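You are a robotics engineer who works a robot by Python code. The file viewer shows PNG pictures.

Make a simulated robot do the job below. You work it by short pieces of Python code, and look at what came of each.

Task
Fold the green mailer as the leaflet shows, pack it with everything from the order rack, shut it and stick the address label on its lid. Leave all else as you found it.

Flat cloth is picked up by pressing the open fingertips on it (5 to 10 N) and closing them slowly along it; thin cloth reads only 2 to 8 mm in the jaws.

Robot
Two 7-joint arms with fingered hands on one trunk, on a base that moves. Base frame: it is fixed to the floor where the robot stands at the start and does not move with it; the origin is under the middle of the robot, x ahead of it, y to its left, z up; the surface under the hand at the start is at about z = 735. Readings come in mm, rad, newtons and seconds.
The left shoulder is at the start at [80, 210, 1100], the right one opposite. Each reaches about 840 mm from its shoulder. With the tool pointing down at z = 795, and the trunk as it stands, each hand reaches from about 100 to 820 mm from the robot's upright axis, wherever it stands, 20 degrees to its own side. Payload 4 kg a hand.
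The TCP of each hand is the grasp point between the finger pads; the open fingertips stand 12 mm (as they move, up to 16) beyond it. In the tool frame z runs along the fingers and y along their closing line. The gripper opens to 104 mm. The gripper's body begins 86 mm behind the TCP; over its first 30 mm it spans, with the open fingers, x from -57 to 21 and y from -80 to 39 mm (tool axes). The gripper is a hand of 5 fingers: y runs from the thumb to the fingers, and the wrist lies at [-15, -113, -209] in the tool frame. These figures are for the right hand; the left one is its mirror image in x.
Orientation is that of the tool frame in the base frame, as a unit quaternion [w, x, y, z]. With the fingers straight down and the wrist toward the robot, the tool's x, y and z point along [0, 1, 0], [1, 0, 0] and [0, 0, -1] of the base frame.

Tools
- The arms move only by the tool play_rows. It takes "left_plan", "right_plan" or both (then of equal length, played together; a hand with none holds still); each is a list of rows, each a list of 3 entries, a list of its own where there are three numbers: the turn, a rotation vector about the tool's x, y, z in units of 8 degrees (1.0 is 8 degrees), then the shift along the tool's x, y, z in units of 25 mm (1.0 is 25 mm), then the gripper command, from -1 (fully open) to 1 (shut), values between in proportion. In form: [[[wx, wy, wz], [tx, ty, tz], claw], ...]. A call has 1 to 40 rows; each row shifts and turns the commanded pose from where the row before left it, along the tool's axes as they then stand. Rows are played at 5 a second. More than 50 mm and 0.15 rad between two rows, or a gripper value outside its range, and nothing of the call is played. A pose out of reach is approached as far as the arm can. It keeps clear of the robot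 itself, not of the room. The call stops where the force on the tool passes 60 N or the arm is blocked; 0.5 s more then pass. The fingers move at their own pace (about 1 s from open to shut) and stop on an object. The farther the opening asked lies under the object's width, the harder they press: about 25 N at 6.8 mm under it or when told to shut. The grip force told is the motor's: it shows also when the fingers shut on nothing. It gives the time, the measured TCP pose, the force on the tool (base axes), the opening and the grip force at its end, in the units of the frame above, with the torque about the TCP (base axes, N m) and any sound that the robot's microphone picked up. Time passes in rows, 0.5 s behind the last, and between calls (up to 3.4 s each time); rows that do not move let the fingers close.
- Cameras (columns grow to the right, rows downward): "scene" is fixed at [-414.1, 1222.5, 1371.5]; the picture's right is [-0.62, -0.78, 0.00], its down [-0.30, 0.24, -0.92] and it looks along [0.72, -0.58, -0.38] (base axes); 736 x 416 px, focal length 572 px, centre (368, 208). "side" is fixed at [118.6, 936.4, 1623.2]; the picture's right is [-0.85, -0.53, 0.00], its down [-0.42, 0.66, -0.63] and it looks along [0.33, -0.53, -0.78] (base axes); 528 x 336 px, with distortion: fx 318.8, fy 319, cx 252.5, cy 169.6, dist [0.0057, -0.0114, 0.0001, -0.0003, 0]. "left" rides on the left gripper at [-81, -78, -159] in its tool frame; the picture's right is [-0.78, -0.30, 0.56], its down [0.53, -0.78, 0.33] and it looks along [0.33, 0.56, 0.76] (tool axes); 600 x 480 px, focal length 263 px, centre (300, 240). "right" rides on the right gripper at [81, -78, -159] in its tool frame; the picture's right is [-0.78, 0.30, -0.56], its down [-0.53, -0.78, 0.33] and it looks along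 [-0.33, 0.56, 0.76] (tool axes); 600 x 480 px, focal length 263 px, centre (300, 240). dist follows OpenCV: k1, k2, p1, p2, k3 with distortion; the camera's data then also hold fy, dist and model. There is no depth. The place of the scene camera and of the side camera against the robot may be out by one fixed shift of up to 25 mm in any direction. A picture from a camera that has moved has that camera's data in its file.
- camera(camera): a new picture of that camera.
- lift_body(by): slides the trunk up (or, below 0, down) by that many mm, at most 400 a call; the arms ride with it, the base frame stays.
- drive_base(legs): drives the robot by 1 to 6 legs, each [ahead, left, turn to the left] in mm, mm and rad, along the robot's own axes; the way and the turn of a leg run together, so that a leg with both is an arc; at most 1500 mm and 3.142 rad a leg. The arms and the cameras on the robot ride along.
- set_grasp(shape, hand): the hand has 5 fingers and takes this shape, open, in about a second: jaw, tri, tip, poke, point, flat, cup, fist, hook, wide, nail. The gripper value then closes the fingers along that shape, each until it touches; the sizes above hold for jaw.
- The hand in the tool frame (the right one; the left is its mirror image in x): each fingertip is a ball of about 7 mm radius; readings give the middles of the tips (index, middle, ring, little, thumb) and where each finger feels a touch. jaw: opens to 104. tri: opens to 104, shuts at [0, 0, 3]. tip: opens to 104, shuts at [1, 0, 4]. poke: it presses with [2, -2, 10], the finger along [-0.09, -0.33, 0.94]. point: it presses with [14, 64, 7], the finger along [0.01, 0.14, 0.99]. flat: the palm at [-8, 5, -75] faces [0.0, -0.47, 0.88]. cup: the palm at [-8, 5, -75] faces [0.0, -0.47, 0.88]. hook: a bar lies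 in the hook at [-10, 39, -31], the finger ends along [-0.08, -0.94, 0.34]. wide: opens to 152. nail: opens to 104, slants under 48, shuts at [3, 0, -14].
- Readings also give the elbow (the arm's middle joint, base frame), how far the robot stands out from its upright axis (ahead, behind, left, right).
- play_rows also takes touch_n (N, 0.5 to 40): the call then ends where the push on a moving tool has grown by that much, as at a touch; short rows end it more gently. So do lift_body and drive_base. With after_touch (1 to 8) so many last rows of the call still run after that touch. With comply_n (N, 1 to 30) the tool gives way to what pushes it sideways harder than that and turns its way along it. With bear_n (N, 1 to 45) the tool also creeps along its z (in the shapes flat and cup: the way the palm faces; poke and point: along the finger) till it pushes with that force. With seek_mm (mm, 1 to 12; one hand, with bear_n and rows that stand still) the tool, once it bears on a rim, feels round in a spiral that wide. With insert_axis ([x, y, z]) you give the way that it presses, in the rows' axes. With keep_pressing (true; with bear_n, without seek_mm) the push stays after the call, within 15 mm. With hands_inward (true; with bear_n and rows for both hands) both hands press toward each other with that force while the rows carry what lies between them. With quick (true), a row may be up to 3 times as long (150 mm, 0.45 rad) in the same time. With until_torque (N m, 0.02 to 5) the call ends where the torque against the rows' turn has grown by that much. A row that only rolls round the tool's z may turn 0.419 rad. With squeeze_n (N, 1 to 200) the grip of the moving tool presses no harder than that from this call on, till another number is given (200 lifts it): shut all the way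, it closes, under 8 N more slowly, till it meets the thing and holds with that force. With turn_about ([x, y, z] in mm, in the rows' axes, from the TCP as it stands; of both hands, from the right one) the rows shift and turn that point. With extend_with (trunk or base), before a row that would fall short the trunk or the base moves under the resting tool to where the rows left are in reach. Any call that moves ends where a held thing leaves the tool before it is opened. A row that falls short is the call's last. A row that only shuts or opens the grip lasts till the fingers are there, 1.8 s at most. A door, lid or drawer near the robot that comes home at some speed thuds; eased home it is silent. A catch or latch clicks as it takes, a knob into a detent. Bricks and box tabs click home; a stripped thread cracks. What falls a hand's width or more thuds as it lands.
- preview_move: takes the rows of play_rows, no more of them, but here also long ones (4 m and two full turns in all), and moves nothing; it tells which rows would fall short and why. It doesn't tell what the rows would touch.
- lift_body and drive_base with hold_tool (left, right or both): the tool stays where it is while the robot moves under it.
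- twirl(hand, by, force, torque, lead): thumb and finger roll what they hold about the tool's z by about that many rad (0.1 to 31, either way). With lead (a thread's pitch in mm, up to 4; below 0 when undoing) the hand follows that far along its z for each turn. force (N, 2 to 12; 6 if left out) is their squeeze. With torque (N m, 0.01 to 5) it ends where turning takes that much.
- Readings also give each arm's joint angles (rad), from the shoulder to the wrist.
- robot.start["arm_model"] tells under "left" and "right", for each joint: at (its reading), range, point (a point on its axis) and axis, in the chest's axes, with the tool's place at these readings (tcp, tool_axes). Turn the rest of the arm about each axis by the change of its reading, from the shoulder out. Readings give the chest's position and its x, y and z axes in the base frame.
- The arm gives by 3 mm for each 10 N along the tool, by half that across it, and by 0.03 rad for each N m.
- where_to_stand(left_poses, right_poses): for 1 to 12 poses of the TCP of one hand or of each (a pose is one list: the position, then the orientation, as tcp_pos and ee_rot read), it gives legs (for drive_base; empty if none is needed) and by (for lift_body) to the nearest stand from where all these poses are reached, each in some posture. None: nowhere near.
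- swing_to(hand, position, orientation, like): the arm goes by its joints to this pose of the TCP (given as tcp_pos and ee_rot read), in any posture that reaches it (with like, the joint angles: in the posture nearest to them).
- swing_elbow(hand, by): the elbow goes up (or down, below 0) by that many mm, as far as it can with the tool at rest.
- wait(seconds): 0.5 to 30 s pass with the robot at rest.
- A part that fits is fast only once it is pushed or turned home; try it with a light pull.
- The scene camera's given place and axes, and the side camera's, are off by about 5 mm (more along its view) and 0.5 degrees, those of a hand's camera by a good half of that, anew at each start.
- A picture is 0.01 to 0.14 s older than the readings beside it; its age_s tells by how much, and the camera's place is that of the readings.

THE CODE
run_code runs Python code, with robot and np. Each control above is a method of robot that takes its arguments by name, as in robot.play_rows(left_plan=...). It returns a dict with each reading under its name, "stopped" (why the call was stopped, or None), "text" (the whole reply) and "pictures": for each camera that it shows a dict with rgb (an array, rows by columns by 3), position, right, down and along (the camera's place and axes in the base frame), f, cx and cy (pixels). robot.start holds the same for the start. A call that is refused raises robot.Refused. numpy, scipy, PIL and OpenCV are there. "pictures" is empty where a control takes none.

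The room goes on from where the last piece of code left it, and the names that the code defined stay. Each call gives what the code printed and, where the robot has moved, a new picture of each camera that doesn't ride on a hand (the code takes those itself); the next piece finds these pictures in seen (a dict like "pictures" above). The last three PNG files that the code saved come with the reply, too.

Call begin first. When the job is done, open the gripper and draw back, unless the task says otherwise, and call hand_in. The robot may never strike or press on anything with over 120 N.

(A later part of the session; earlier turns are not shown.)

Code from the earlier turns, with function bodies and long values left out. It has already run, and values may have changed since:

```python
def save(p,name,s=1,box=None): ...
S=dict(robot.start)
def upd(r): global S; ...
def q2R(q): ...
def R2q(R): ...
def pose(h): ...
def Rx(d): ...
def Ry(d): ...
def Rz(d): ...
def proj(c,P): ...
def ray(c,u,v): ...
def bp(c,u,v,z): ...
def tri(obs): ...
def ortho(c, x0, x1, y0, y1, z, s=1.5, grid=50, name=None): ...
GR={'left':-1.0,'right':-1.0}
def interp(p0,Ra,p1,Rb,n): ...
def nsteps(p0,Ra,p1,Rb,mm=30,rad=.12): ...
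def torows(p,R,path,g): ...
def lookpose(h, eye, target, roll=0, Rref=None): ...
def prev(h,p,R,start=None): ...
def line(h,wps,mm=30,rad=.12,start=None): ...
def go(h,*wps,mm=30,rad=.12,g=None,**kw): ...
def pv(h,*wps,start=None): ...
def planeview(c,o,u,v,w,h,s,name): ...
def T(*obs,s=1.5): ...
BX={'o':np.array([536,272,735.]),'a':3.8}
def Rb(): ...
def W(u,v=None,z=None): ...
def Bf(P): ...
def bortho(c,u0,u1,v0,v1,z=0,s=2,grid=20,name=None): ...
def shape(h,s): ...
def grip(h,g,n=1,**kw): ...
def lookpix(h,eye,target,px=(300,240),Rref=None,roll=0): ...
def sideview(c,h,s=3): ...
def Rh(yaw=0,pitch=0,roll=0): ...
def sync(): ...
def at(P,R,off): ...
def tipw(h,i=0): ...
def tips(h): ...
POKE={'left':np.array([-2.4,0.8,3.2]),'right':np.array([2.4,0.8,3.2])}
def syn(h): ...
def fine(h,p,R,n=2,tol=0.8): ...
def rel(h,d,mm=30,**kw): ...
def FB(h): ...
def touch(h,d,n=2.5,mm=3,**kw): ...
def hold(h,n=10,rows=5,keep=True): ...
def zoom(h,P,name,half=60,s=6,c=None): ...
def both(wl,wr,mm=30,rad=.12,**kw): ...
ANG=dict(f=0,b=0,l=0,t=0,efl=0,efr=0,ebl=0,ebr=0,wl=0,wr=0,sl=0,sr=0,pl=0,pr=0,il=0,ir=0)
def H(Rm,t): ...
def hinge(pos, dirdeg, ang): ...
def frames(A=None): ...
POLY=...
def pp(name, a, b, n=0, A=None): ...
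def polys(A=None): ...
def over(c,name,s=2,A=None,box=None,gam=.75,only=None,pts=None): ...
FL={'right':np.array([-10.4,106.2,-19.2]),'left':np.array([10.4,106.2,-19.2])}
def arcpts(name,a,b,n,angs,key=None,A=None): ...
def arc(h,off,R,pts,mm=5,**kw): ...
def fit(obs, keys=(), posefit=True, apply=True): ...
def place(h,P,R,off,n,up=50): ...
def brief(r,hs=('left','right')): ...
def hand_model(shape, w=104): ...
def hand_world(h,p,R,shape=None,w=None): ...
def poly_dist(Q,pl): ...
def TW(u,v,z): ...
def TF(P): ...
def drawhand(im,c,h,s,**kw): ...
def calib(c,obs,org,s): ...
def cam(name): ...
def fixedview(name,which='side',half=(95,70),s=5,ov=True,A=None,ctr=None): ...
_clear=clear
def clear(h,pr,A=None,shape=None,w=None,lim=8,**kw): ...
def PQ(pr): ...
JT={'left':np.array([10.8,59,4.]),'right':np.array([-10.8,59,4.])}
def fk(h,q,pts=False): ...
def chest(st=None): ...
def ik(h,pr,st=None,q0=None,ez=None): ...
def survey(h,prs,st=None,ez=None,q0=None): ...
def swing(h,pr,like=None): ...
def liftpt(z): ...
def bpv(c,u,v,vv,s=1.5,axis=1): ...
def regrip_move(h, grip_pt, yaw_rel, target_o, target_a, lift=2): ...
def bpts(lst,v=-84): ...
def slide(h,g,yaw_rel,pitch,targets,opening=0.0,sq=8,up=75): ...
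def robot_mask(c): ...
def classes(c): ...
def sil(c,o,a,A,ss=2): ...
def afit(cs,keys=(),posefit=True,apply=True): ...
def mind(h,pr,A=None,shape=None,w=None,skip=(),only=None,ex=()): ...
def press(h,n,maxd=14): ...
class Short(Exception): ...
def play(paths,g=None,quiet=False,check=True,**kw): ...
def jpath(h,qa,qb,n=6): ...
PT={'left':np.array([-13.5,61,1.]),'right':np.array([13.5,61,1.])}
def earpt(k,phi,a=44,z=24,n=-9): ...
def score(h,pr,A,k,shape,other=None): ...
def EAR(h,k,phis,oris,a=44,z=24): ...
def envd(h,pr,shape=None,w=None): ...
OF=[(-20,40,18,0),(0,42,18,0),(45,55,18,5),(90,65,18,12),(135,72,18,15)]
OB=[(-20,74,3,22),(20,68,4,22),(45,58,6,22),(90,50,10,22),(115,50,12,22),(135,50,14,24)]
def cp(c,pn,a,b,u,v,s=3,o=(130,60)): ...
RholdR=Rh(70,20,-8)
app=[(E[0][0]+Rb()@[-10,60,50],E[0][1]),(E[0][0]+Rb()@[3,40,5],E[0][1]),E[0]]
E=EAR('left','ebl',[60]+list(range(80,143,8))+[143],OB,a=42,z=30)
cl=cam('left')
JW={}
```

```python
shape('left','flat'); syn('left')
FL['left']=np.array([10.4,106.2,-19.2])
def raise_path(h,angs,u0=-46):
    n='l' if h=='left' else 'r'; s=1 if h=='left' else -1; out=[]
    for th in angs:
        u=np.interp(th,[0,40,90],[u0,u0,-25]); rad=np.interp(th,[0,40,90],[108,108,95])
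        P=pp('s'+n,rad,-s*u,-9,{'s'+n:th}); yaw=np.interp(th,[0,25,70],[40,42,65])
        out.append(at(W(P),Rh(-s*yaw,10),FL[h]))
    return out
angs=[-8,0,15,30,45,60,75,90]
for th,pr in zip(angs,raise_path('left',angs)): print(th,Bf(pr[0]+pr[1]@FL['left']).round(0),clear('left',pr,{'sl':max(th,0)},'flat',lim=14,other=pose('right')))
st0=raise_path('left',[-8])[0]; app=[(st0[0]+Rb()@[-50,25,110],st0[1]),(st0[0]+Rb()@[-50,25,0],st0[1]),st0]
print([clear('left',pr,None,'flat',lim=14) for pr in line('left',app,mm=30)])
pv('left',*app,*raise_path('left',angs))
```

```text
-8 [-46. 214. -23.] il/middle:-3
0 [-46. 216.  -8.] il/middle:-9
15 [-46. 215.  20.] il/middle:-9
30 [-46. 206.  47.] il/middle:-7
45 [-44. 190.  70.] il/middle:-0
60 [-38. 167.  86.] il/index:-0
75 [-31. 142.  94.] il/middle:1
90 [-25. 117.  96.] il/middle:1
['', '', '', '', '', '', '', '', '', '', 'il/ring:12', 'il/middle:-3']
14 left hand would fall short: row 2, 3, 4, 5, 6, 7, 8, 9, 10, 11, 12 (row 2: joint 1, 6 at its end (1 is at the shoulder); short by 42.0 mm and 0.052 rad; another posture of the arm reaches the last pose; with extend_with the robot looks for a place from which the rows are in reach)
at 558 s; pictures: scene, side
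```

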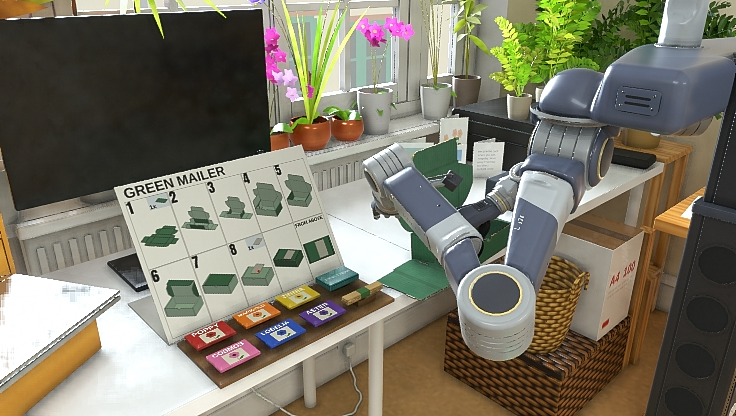

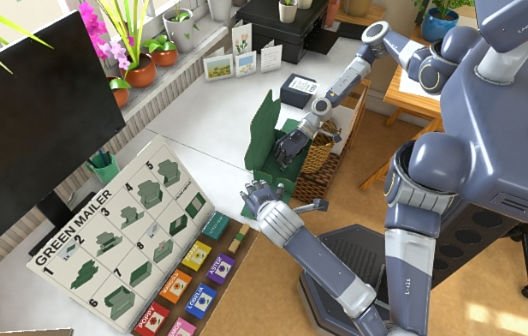

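```python
r=upd(robot.drive_base(legs=[[-90,0,0]],hold_tool='both')); sync(); brief(r); tips('left'); tips('right')
cl=cam('left'); afit([cl,cam('right')],[])
st0=raise_path('left',[-10])[0]; app=[(st0[0]+Rb()@[-45,20,110],st0[1]),(st0[0]+Rb()@[-45,20,0],st0[1]),st0]
pv('left',*app,*raise_path('left',angs[1:]))
```

```text
t=560 stop= | left F=[1.0, -0.1, -0.6] w=0.0 ff=0.0 | right F=[-3.0, -3.3, 15.8] w=0.1 ff=0.0
  | right_touch: [[3.4, 7.2, 11.9], -, -, -, -]
left tips B: [[3.2, 212.6, 176.1], [26.7, 218.1, 169.2], [38.3, 239.6, 170.6], [38.6, 272.8, 176.1], [-43.7, 226.9, 196.8]] elbow [-55.6, 735.6, 995.5] q [1.41, 1.166, -1.393, 1.782, 1.616, -1.199, -0.49]
right tips B: [[-2.7, 21.9, 6.9], [-7.2, -3.1, 54.1], [4.8, -14.3, 62.1], [12.9, -22.3, 68.5], [-18.7, 3.1, 46.4]] elbow [215.6, -121.2, 1041.9] q [0.609, 1.288, -2.03, 1.367, -0.501, 0.295, 1.539]
afit shift [ 1.5 -2.2  0. ] {} cost 6874->6435
box in table frame [-137.4    2.4    0. ] yaw 9.7
13 every row is in reach
at 560 s; pictures: scene, side
```

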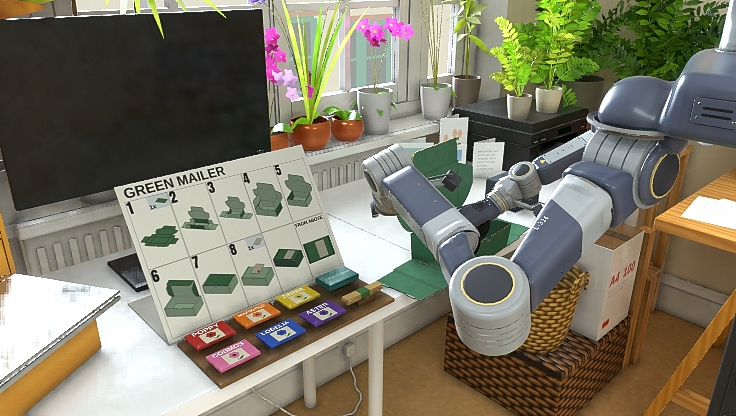

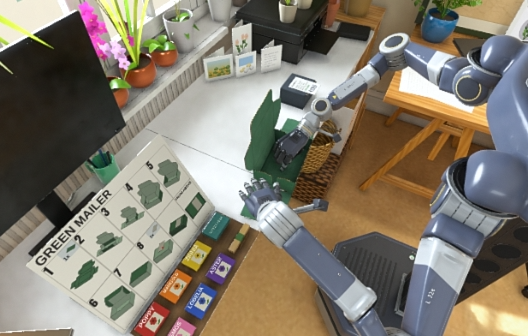

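```python
FL['left']=np.array(S['left_fingertips'][1])
go('left',*app[:2],quiet=True); fine('left',*app[1],n=1); go('left',st0,mm=10,quiet=True); tips('left')
r=play({'left':line('left',raise_path('left',range(-5,61,5)),mm=8)}); print(FB('right'))
ANG['sl']=58
cl=cam('left'); cr=cam('right'); over(cl,'a.png',1.5); over(cr,'b.png',1.5)
```

```text
left tips B: [[-66.7, 203.1, -24.6], [-43.9, 212.8, -28.6], [-36.6, 236.1, -25.9], [-41.4, 269.2, -19.1], [-117.0, 209.4, -9.9]] elbow [-133.7, 721.8, 988.0] q [1.707, 1.093, -2.33, 1.826, 1.072, -0.269, -0.309]
t=572 stop= | left F=[-0.1, 0.7, -0.5] w=0.0 ff=0.2
  | left_touch: [-, [6.3, 116.4, -22.2], -, -, -]
  | right_touch: [[5.0, 5.2, 9.9], -, -, -, -]
  err left [ 0.6 -1.1 -2.4] [-0.001  0.003 -0.   ]
[-0.4 -0.4  3.4]
at 572 s; pictures: scene, side, a.png, b.png
```

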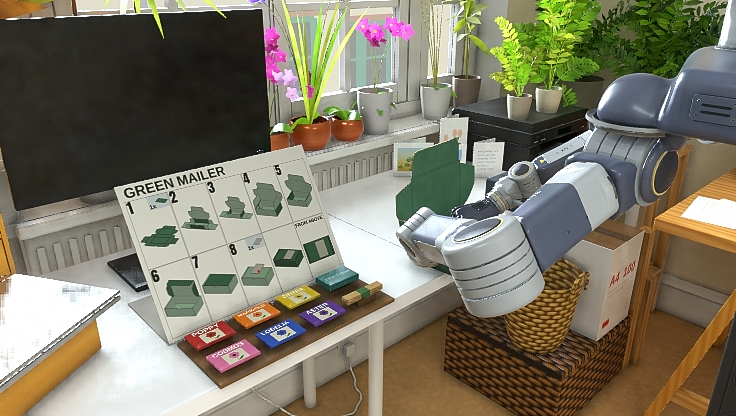

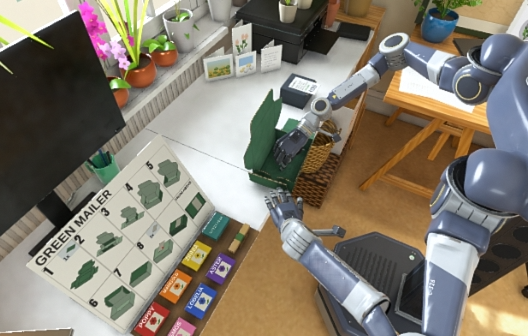

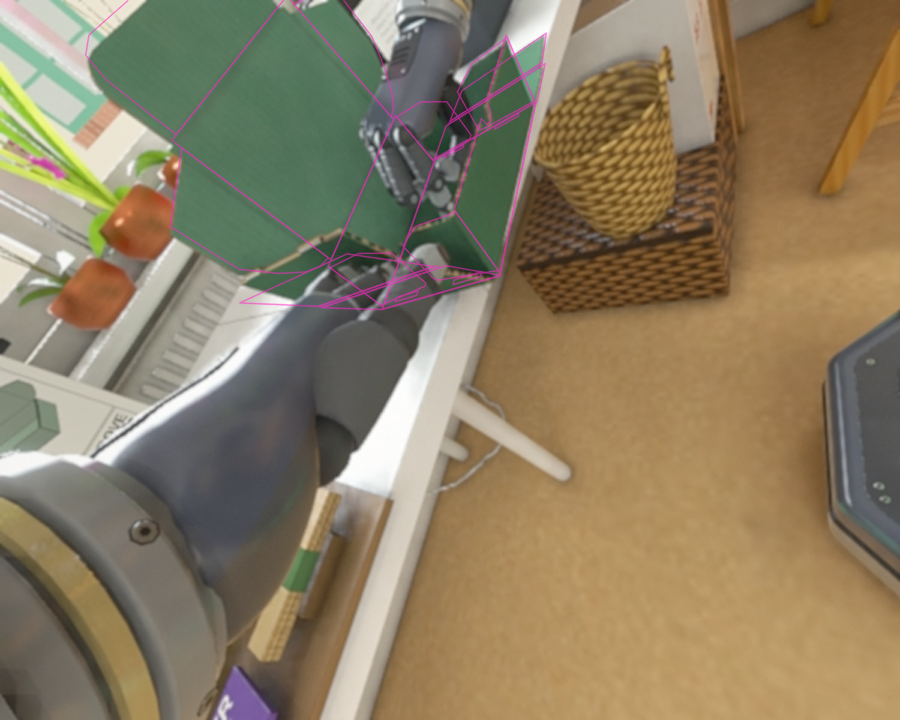

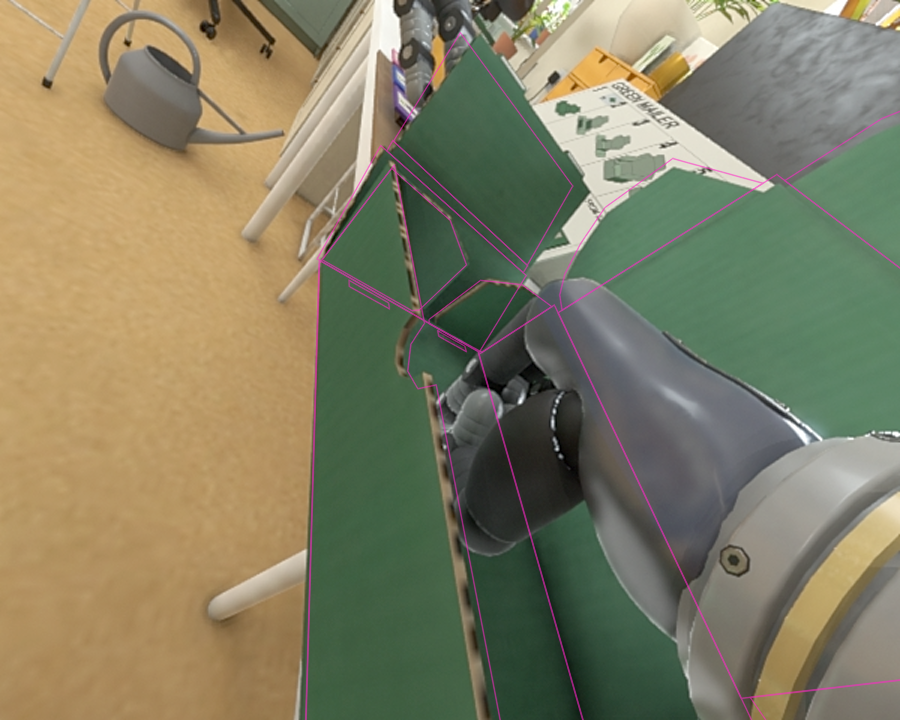

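```python
def repress(h,n):
    for i in range(5):
        fz=FB(h)[2]
        if fz>n*.88: break
        rel(h,[0,0,-float(np.clip((n-fz)*.28,1,4))],mm=2,quiet=True)
    print('repress',h,FB(h))
repress('right',18)
def raise2(h,lst):
    n='l' if h=='left' else 'r'; s=1 if h=='left' else -1
    return [at(W(pp('s'+n,rad,-s*u,-9,{'s'+n:th})),Rh(-s*65,10),FL[h]) for th,rad,u in lst]
r=play({'left':line('left',raise_path('left',[65,70])+raise2('left',[(78,92,-30),(85,85,-22),(92,80,-18),(96,78,-15)]),mm=5)}); print(FB('right'))
ANG.update(sl=90,pl=8,il=8)
cl=cam('left'); cr=cam('right'); over(cl,'a.png',1.5); over(cr,'b.png',1.5)
play({'left':line('left',raise2('left',[(85,85,-22),(70,92,-30),(55,98,-35),(40,105,-40)]),mm=8)},quiet=True)
rel('left',[-40,40,0],quiet=True); rel('left',[0,20,90],quiet=True)
ANG.update(sl=50,pl=3,il=3)
cl=cam('left'); cr=cam('right'); afit([cl,cr],['sl','il']); over(cl,'c.png',1.5)
```

```text
repress right [-0.3 -2.3 17. ]
t=578 stop= | left F=[-2.3, 7.9, 3.0] w=0.0 ff=0.0
  | left_touch: [-, [5.7, 112.7, -18.1], -, -, -]
  | right_touch: [[4.5, 6.1, 9.7], -, -, -, -]
  err left [ 0.2  0.7 -3. ] [-0.011 -0.011  0.005]
[ 0.2 -2.  15.5]
afit shift [ 0.  -4.6 -0.5] {'sl': 55.6, 'il': 9.0} cost 9777->6165
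box in table frame [-136.9   -2.2    0. ] yaw 9.2
at 584 s; pictures: scene, side, a.png, b.png, c.png
```

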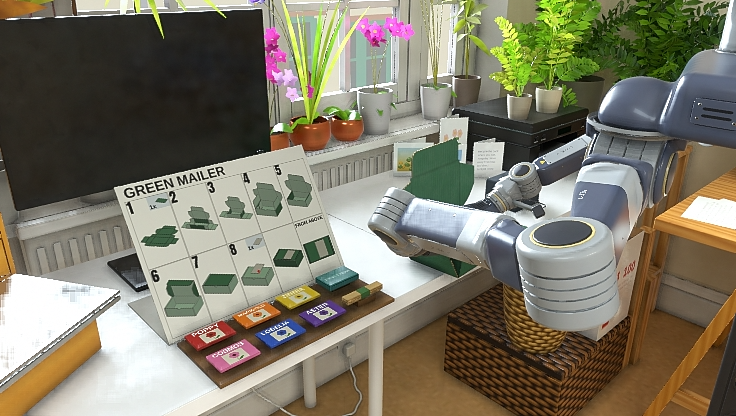

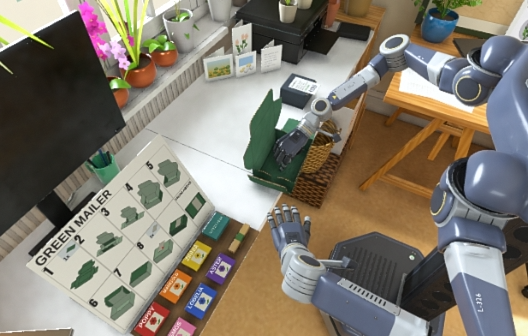

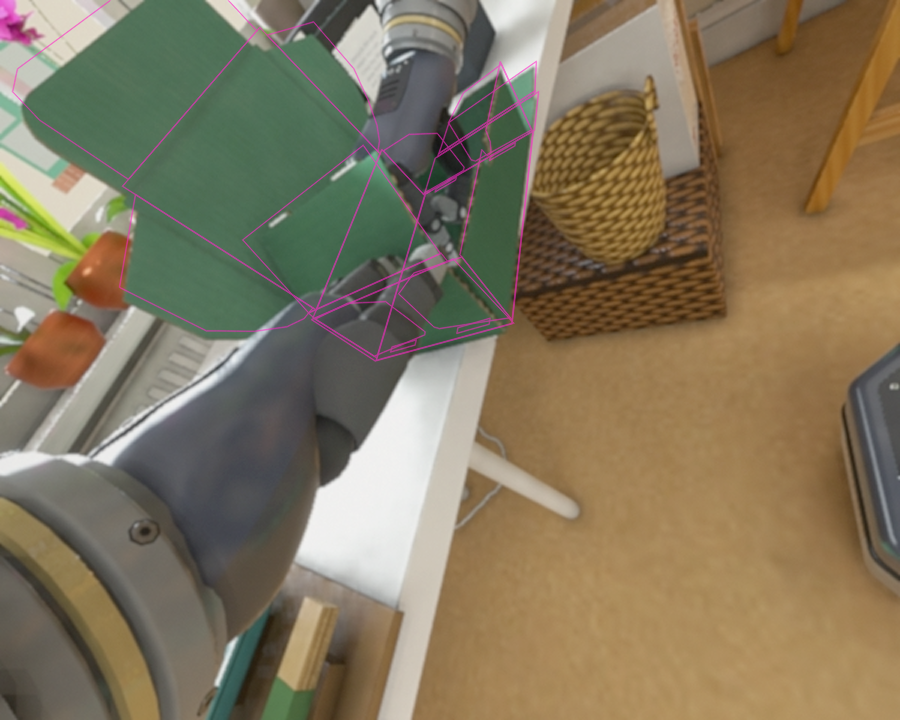

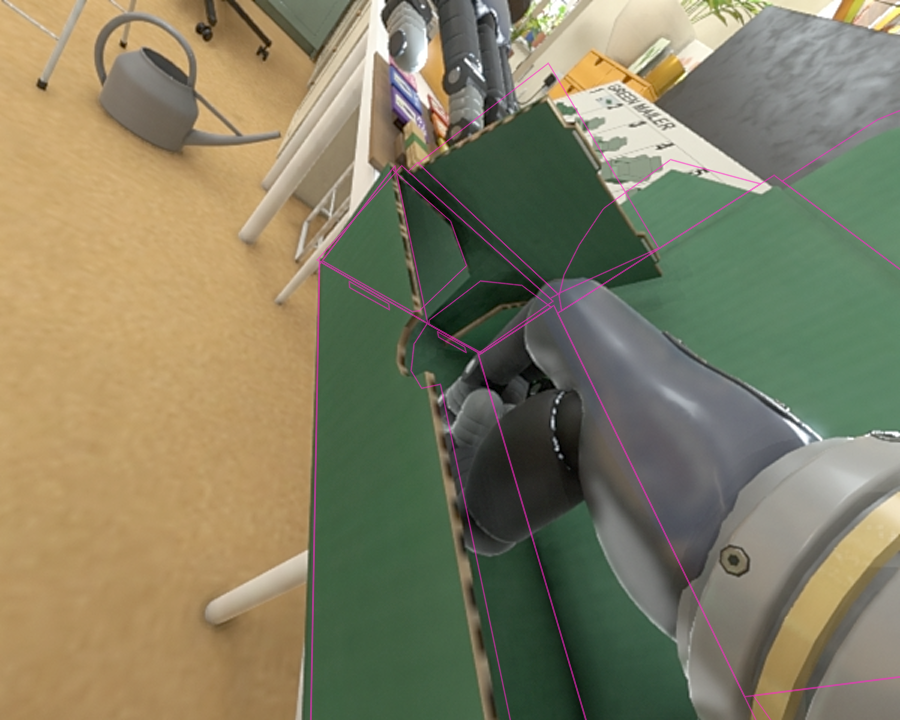

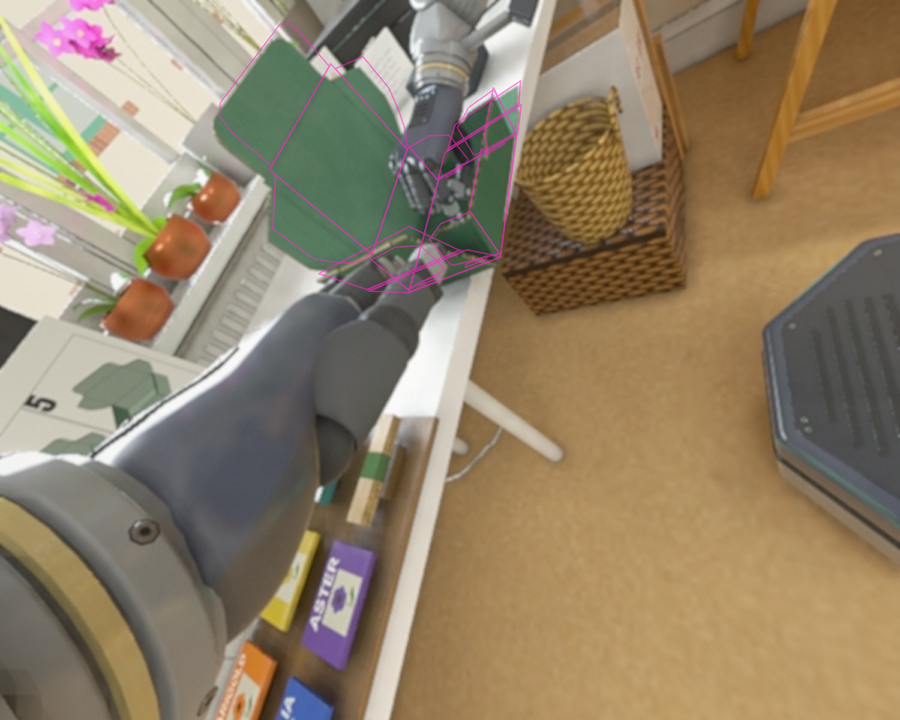

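```python
shape('left','point'); syn('left')
go('left',(W(-70,170,170),Rh(-35,0)),quiet=True)
cl=cam('left'); cr=cam('right'); afit([cl,cr],['sl','il','b','l']); over(cl,'a.png',3,box=(170,40,520,340)); over(cr,'b.png',3,box=(170,40,470,340))
```

```text
afit shift [0.7 4.5 0. ] {'sl': 55.6, 'il': 9.0, 'b': 83.5, 'l': 3.9} cost 6586->5255
box in table frame [-136.7    2.4    0. ] yaw 9.2
at 589 s; pictures: scene, side, a.png, b.png
```

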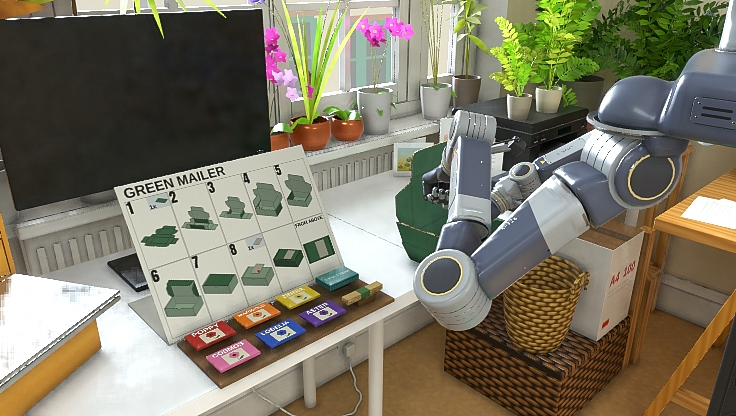

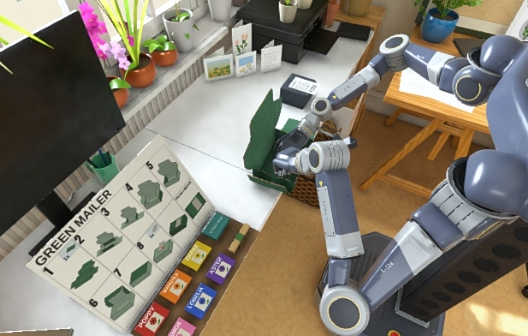

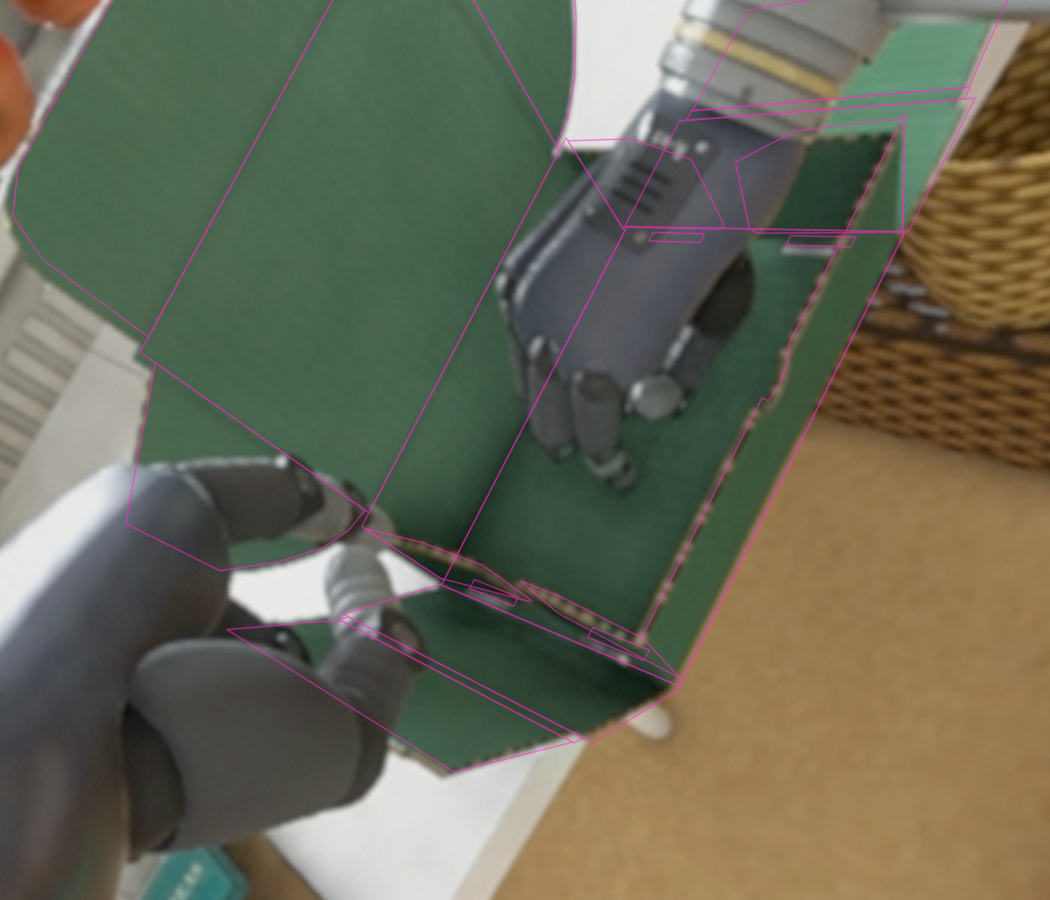

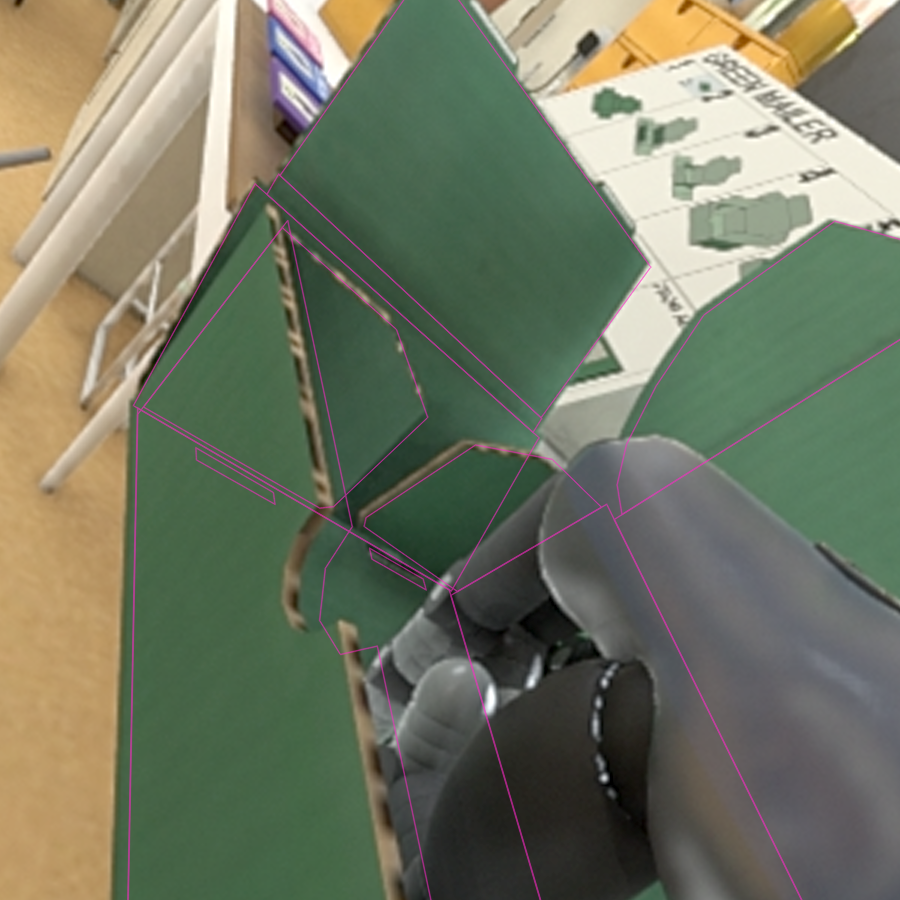

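```python
ANG.update(f=83)
for i in range(4):
    if FB('right')[2]>5: rel('right',[0,0,float(np.clip((FB('right')[2]-4)*.3,.7,3))],mm=2,quiet=True)
print(FB('right'))
PT['left']=np.array(S['left_fingertips'][0]); Rp=Rh(-15,25); syn('left')
go('left',at(W(-110,90,90),Rp,PT['left']),at(W(-100,90,14),Rp,PT['left']),quiet=True); fine('left',*at(W(-84,90,14),Rp,PT['left']),n=1)
r=go('left',at(W(-64,90,14),Rp,PT['left']),mm=2); print(FB('right'))
rel('left',[-25,0,0],quiet=True); go('left',(W(-110,130,150),Rh(-20,5)),quiet=True)
P=W(-3,20,0); BX['a']-=8; BX['o']=P-Rb()@[-3,20,0]
cl=cam('left'); cr=cam('right'); afit([cl,cr],[]); over(cl,'a.png',1.5); over(cr,'b.png',1.5)
```

```text
[1.1 1.3 6.3]
t=598 stop= | left F=[-1.6, 0.8, -0.5] w=96.0 ff=0.0
  | left_touch: [[-10.2, 69.7, 4.8], -, -, -, -]
  | right_touch: [[4.0, 2.9, 10.3], -, -, -, -]
  err left [ 3.6 -2.7 -1.5] [ 0.002 -0.002 -0.005]
[ 1.3 -0.7  3.9]
afit shift [ 7.2 -1.5  1.5] {} cost 10898->4990
box in table frame [-132.4    0.     0. ] yaw 2.7
at 601 s; pictures: scene, side, a.png, b.png
```

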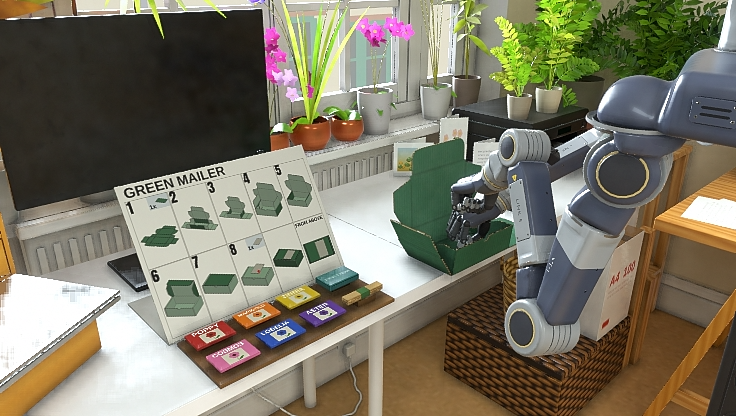

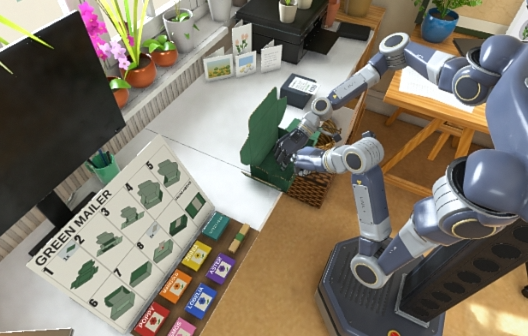

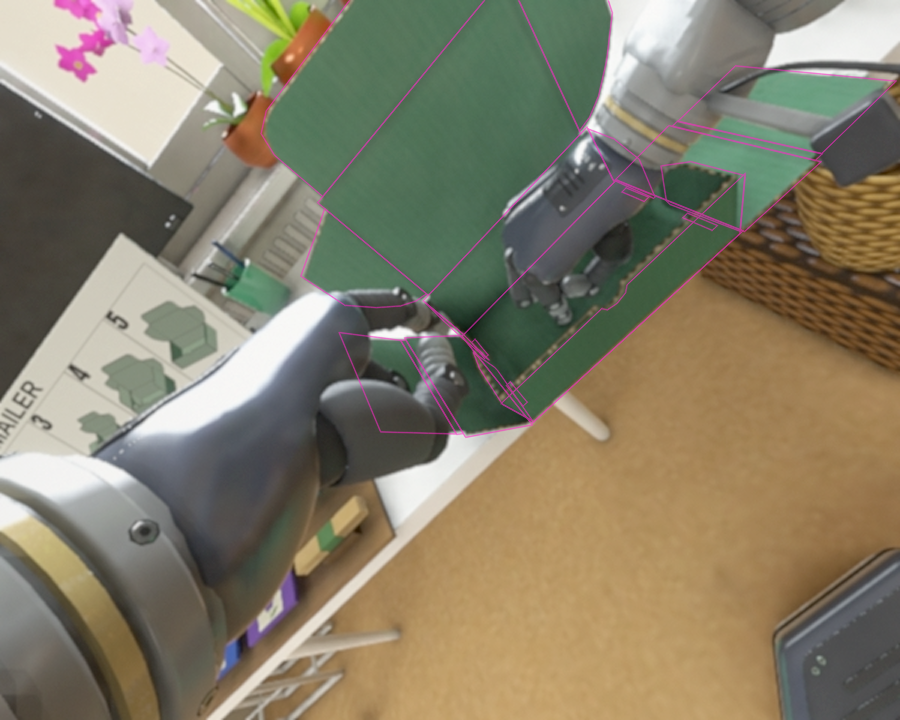

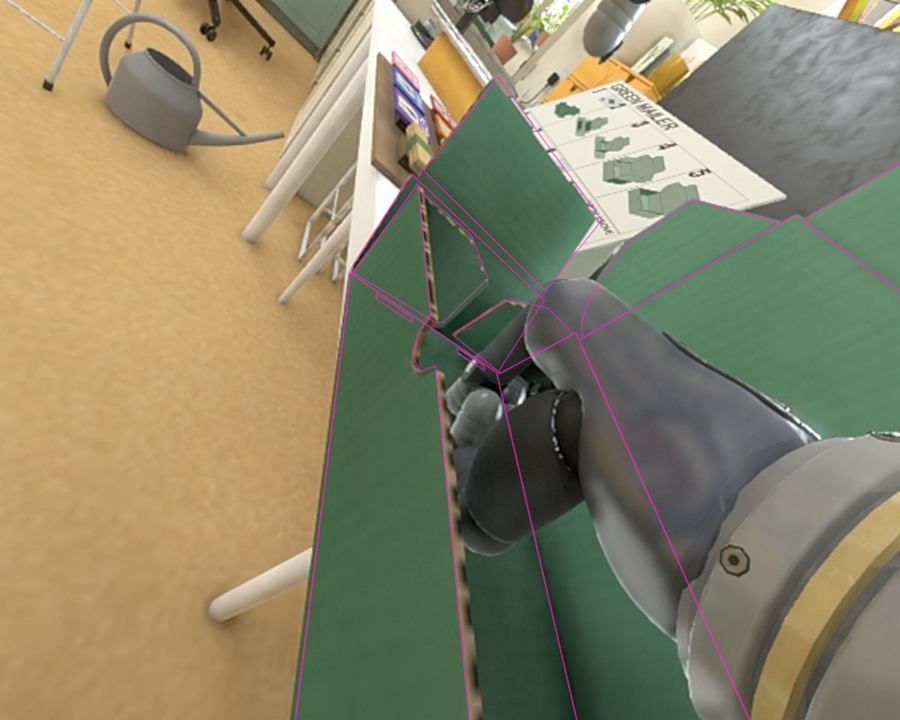

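```python
import inspect
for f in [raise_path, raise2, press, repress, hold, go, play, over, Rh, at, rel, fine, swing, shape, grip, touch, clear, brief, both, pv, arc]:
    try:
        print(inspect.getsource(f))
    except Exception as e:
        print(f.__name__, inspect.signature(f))
print(ANG, BX)
for h in ['left','right']:
    p,R=pose(h); print(h, Bf(p), GR[h])
c=cam('side'); over(c,'a1',2.5,ANG,(150,40,450,280))
c2=cam('scene'); save(c2,'a2',1.6)
```

```text
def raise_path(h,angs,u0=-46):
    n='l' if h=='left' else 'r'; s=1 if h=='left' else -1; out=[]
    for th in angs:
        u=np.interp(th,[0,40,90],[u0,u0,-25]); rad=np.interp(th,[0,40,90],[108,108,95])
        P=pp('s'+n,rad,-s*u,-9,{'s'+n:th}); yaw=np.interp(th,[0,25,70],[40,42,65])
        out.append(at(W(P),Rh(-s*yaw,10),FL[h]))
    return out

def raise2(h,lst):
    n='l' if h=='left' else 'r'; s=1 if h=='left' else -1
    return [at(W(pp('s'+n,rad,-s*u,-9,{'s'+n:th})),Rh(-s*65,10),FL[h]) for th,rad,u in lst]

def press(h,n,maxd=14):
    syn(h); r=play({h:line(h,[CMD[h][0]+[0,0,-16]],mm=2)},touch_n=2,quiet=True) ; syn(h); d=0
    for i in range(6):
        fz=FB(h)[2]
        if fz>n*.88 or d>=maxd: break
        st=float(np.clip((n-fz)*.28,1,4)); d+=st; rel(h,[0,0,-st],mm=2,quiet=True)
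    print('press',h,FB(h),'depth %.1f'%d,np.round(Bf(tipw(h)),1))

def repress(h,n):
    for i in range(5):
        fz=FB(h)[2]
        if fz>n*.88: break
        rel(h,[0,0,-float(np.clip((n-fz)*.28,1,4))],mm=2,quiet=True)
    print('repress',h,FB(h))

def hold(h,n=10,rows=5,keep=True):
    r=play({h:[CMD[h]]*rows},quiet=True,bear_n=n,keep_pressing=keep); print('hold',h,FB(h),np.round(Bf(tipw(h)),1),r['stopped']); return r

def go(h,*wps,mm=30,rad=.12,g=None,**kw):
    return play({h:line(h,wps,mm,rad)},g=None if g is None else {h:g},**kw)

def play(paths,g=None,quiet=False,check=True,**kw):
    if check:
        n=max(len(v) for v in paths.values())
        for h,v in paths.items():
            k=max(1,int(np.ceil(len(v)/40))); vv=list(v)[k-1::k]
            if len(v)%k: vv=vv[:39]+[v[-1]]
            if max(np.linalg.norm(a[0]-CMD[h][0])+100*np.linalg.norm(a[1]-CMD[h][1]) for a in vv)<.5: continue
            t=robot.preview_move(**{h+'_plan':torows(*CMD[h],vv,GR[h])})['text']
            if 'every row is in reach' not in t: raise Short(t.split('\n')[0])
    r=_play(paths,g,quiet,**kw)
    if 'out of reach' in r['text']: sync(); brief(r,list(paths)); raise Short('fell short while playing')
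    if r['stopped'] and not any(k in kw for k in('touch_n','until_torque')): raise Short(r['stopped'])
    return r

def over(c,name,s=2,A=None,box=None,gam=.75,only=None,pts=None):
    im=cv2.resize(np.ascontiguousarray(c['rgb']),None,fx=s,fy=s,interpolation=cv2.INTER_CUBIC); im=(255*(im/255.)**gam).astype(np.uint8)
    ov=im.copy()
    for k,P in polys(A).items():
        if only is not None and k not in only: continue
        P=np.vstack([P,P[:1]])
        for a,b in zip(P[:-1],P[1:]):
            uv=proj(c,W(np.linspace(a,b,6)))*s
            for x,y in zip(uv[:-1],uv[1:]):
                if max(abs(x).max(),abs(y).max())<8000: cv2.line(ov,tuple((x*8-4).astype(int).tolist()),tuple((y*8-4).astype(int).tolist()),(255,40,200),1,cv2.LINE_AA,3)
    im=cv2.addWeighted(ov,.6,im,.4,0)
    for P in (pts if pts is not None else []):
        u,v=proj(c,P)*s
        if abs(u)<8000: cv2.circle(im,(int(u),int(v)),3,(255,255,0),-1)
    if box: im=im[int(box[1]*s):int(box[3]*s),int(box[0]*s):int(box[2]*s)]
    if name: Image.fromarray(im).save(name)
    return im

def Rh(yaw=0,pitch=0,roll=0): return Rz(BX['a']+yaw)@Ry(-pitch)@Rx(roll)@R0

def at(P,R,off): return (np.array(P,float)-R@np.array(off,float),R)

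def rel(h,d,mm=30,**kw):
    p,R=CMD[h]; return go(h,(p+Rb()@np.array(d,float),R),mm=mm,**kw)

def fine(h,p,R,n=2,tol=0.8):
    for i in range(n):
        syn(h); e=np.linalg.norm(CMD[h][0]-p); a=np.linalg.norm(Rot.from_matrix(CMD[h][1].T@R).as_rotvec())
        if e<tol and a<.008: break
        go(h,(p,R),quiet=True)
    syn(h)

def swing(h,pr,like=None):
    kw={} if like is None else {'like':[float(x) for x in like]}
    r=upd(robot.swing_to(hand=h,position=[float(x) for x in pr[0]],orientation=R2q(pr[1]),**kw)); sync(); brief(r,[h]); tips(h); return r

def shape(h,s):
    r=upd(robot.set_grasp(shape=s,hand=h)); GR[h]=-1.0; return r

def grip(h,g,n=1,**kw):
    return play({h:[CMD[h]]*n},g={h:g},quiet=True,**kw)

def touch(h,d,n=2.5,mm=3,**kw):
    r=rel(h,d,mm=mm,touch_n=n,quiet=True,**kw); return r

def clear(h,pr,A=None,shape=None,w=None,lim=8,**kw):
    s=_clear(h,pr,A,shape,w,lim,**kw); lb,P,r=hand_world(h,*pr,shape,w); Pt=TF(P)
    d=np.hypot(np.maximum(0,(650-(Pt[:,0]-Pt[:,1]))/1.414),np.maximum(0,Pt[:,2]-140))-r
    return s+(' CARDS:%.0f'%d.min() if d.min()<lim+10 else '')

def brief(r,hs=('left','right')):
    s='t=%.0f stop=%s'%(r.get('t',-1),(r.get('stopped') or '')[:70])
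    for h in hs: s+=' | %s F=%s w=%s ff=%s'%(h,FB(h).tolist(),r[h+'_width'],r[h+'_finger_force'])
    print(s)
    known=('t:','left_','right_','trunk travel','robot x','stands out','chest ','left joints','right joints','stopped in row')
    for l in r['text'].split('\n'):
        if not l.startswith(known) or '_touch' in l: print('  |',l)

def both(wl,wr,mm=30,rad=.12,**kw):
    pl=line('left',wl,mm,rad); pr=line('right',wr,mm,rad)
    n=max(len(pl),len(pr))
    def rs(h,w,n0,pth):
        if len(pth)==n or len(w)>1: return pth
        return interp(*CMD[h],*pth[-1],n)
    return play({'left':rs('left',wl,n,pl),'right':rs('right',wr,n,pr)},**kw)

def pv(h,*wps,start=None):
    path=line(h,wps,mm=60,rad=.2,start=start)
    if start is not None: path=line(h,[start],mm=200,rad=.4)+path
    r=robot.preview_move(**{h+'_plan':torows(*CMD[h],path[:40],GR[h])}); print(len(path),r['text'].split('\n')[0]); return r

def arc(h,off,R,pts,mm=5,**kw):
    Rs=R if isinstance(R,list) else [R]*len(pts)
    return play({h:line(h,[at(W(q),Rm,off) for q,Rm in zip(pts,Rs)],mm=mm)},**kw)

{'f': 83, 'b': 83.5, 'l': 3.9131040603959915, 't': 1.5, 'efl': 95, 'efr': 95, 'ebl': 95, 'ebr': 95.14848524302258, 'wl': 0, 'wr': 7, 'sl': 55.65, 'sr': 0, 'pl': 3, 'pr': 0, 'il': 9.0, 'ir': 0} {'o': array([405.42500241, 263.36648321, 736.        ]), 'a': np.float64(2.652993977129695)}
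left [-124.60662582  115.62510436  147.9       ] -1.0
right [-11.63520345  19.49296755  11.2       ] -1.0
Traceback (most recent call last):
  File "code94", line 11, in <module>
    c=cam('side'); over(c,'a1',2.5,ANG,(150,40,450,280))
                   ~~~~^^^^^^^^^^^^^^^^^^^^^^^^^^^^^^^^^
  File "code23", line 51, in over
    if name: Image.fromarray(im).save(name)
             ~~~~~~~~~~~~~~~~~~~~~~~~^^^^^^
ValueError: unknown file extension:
at 601 s; pictures: none, as the robot has not moved
```

```python
c=cam('side'); over(c,'a1.png',3,ANG,(150,40,450,280))
c2=cam('scene'); save(c2,'a2.png',1.6)
c3=cam('right'); over(c3,'a3.png',1.6,ANG)
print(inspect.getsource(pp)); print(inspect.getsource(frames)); print(POLY)
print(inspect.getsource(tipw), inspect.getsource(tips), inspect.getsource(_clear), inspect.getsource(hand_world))
print(POKE,PT,FL,JT)
```

```text
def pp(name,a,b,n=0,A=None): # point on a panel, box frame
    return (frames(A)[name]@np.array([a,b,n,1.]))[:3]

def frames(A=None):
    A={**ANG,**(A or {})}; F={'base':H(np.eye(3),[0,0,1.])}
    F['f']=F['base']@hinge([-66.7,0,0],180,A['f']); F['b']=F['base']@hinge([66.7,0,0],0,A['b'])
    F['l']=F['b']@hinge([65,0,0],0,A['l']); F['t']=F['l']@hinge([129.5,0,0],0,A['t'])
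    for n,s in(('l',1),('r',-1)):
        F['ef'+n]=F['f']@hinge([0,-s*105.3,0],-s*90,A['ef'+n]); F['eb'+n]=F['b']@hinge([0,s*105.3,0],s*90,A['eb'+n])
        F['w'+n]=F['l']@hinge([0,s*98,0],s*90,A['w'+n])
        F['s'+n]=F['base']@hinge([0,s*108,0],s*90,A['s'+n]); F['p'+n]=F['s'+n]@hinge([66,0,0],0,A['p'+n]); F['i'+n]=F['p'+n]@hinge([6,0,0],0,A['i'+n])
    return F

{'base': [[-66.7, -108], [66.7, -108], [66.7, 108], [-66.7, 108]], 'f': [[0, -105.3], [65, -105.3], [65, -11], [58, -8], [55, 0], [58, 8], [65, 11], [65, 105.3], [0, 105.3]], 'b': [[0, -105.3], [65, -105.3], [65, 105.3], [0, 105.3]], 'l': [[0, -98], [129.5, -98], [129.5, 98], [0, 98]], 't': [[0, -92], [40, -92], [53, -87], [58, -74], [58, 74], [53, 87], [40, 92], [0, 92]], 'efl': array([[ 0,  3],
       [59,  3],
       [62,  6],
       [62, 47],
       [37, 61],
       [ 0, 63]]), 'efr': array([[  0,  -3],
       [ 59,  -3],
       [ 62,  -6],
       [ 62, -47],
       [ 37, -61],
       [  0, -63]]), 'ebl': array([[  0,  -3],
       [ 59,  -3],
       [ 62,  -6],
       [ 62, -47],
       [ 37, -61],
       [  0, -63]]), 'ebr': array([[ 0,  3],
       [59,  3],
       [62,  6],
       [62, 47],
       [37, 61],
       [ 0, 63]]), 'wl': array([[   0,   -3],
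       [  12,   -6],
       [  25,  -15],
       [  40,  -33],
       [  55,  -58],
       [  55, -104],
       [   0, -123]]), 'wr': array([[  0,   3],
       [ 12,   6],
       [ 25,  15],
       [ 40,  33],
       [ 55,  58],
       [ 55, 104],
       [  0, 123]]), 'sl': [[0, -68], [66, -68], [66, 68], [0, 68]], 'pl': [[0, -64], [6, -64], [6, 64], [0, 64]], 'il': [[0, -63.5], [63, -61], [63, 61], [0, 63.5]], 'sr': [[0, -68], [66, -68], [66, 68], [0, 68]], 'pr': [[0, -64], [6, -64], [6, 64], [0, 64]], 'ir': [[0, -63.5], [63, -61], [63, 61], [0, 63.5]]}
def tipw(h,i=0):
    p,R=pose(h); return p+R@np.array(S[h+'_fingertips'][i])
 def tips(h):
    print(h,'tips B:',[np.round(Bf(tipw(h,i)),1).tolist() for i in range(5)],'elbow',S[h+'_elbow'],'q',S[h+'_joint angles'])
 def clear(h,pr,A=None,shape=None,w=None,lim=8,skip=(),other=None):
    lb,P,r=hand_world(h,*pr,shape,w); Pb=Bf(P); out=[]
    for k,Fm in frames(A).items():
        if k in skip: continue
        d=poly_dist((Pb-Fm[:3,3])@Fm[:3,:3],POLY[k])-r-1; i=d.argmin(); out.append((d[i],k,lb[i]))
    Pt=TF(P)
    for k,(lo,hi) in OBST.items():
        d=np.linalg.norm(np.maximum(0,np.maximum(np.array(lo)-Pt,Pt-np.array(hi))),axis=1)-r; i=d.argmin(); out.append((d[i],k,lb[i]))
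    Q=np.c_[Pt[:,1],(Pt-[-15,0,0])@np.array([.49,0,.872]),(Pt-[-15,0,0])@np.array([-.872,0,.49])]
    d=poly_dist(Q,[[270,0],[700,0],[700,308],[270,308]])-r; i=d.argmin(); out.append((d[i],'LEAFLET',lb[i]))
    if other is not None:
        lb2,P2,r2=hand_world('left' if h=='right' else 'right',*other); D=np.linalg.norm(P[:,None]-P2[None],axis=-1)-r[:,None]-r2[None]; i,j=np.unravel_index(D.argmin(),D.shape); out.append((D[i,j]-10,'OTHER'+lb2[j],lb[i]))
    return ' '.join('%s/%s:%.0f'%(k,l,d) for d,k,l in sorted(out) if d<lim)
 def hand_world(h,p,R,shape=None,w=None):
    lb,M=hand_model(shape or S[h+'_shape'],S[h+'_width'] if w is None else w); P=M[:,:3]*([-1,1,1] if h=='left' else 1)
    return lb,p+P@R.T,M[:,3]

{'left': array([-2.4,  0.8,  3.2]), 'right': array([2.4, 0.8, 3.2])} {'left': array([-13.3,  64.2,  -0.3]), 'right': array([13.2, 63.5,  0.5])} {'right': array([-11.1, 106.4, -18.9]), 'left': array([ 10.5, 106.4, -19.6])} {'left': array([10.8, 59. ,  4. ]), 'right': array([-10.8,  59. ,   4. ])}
at 601 s; pictures: a1.png, a2.png, a3.png
```

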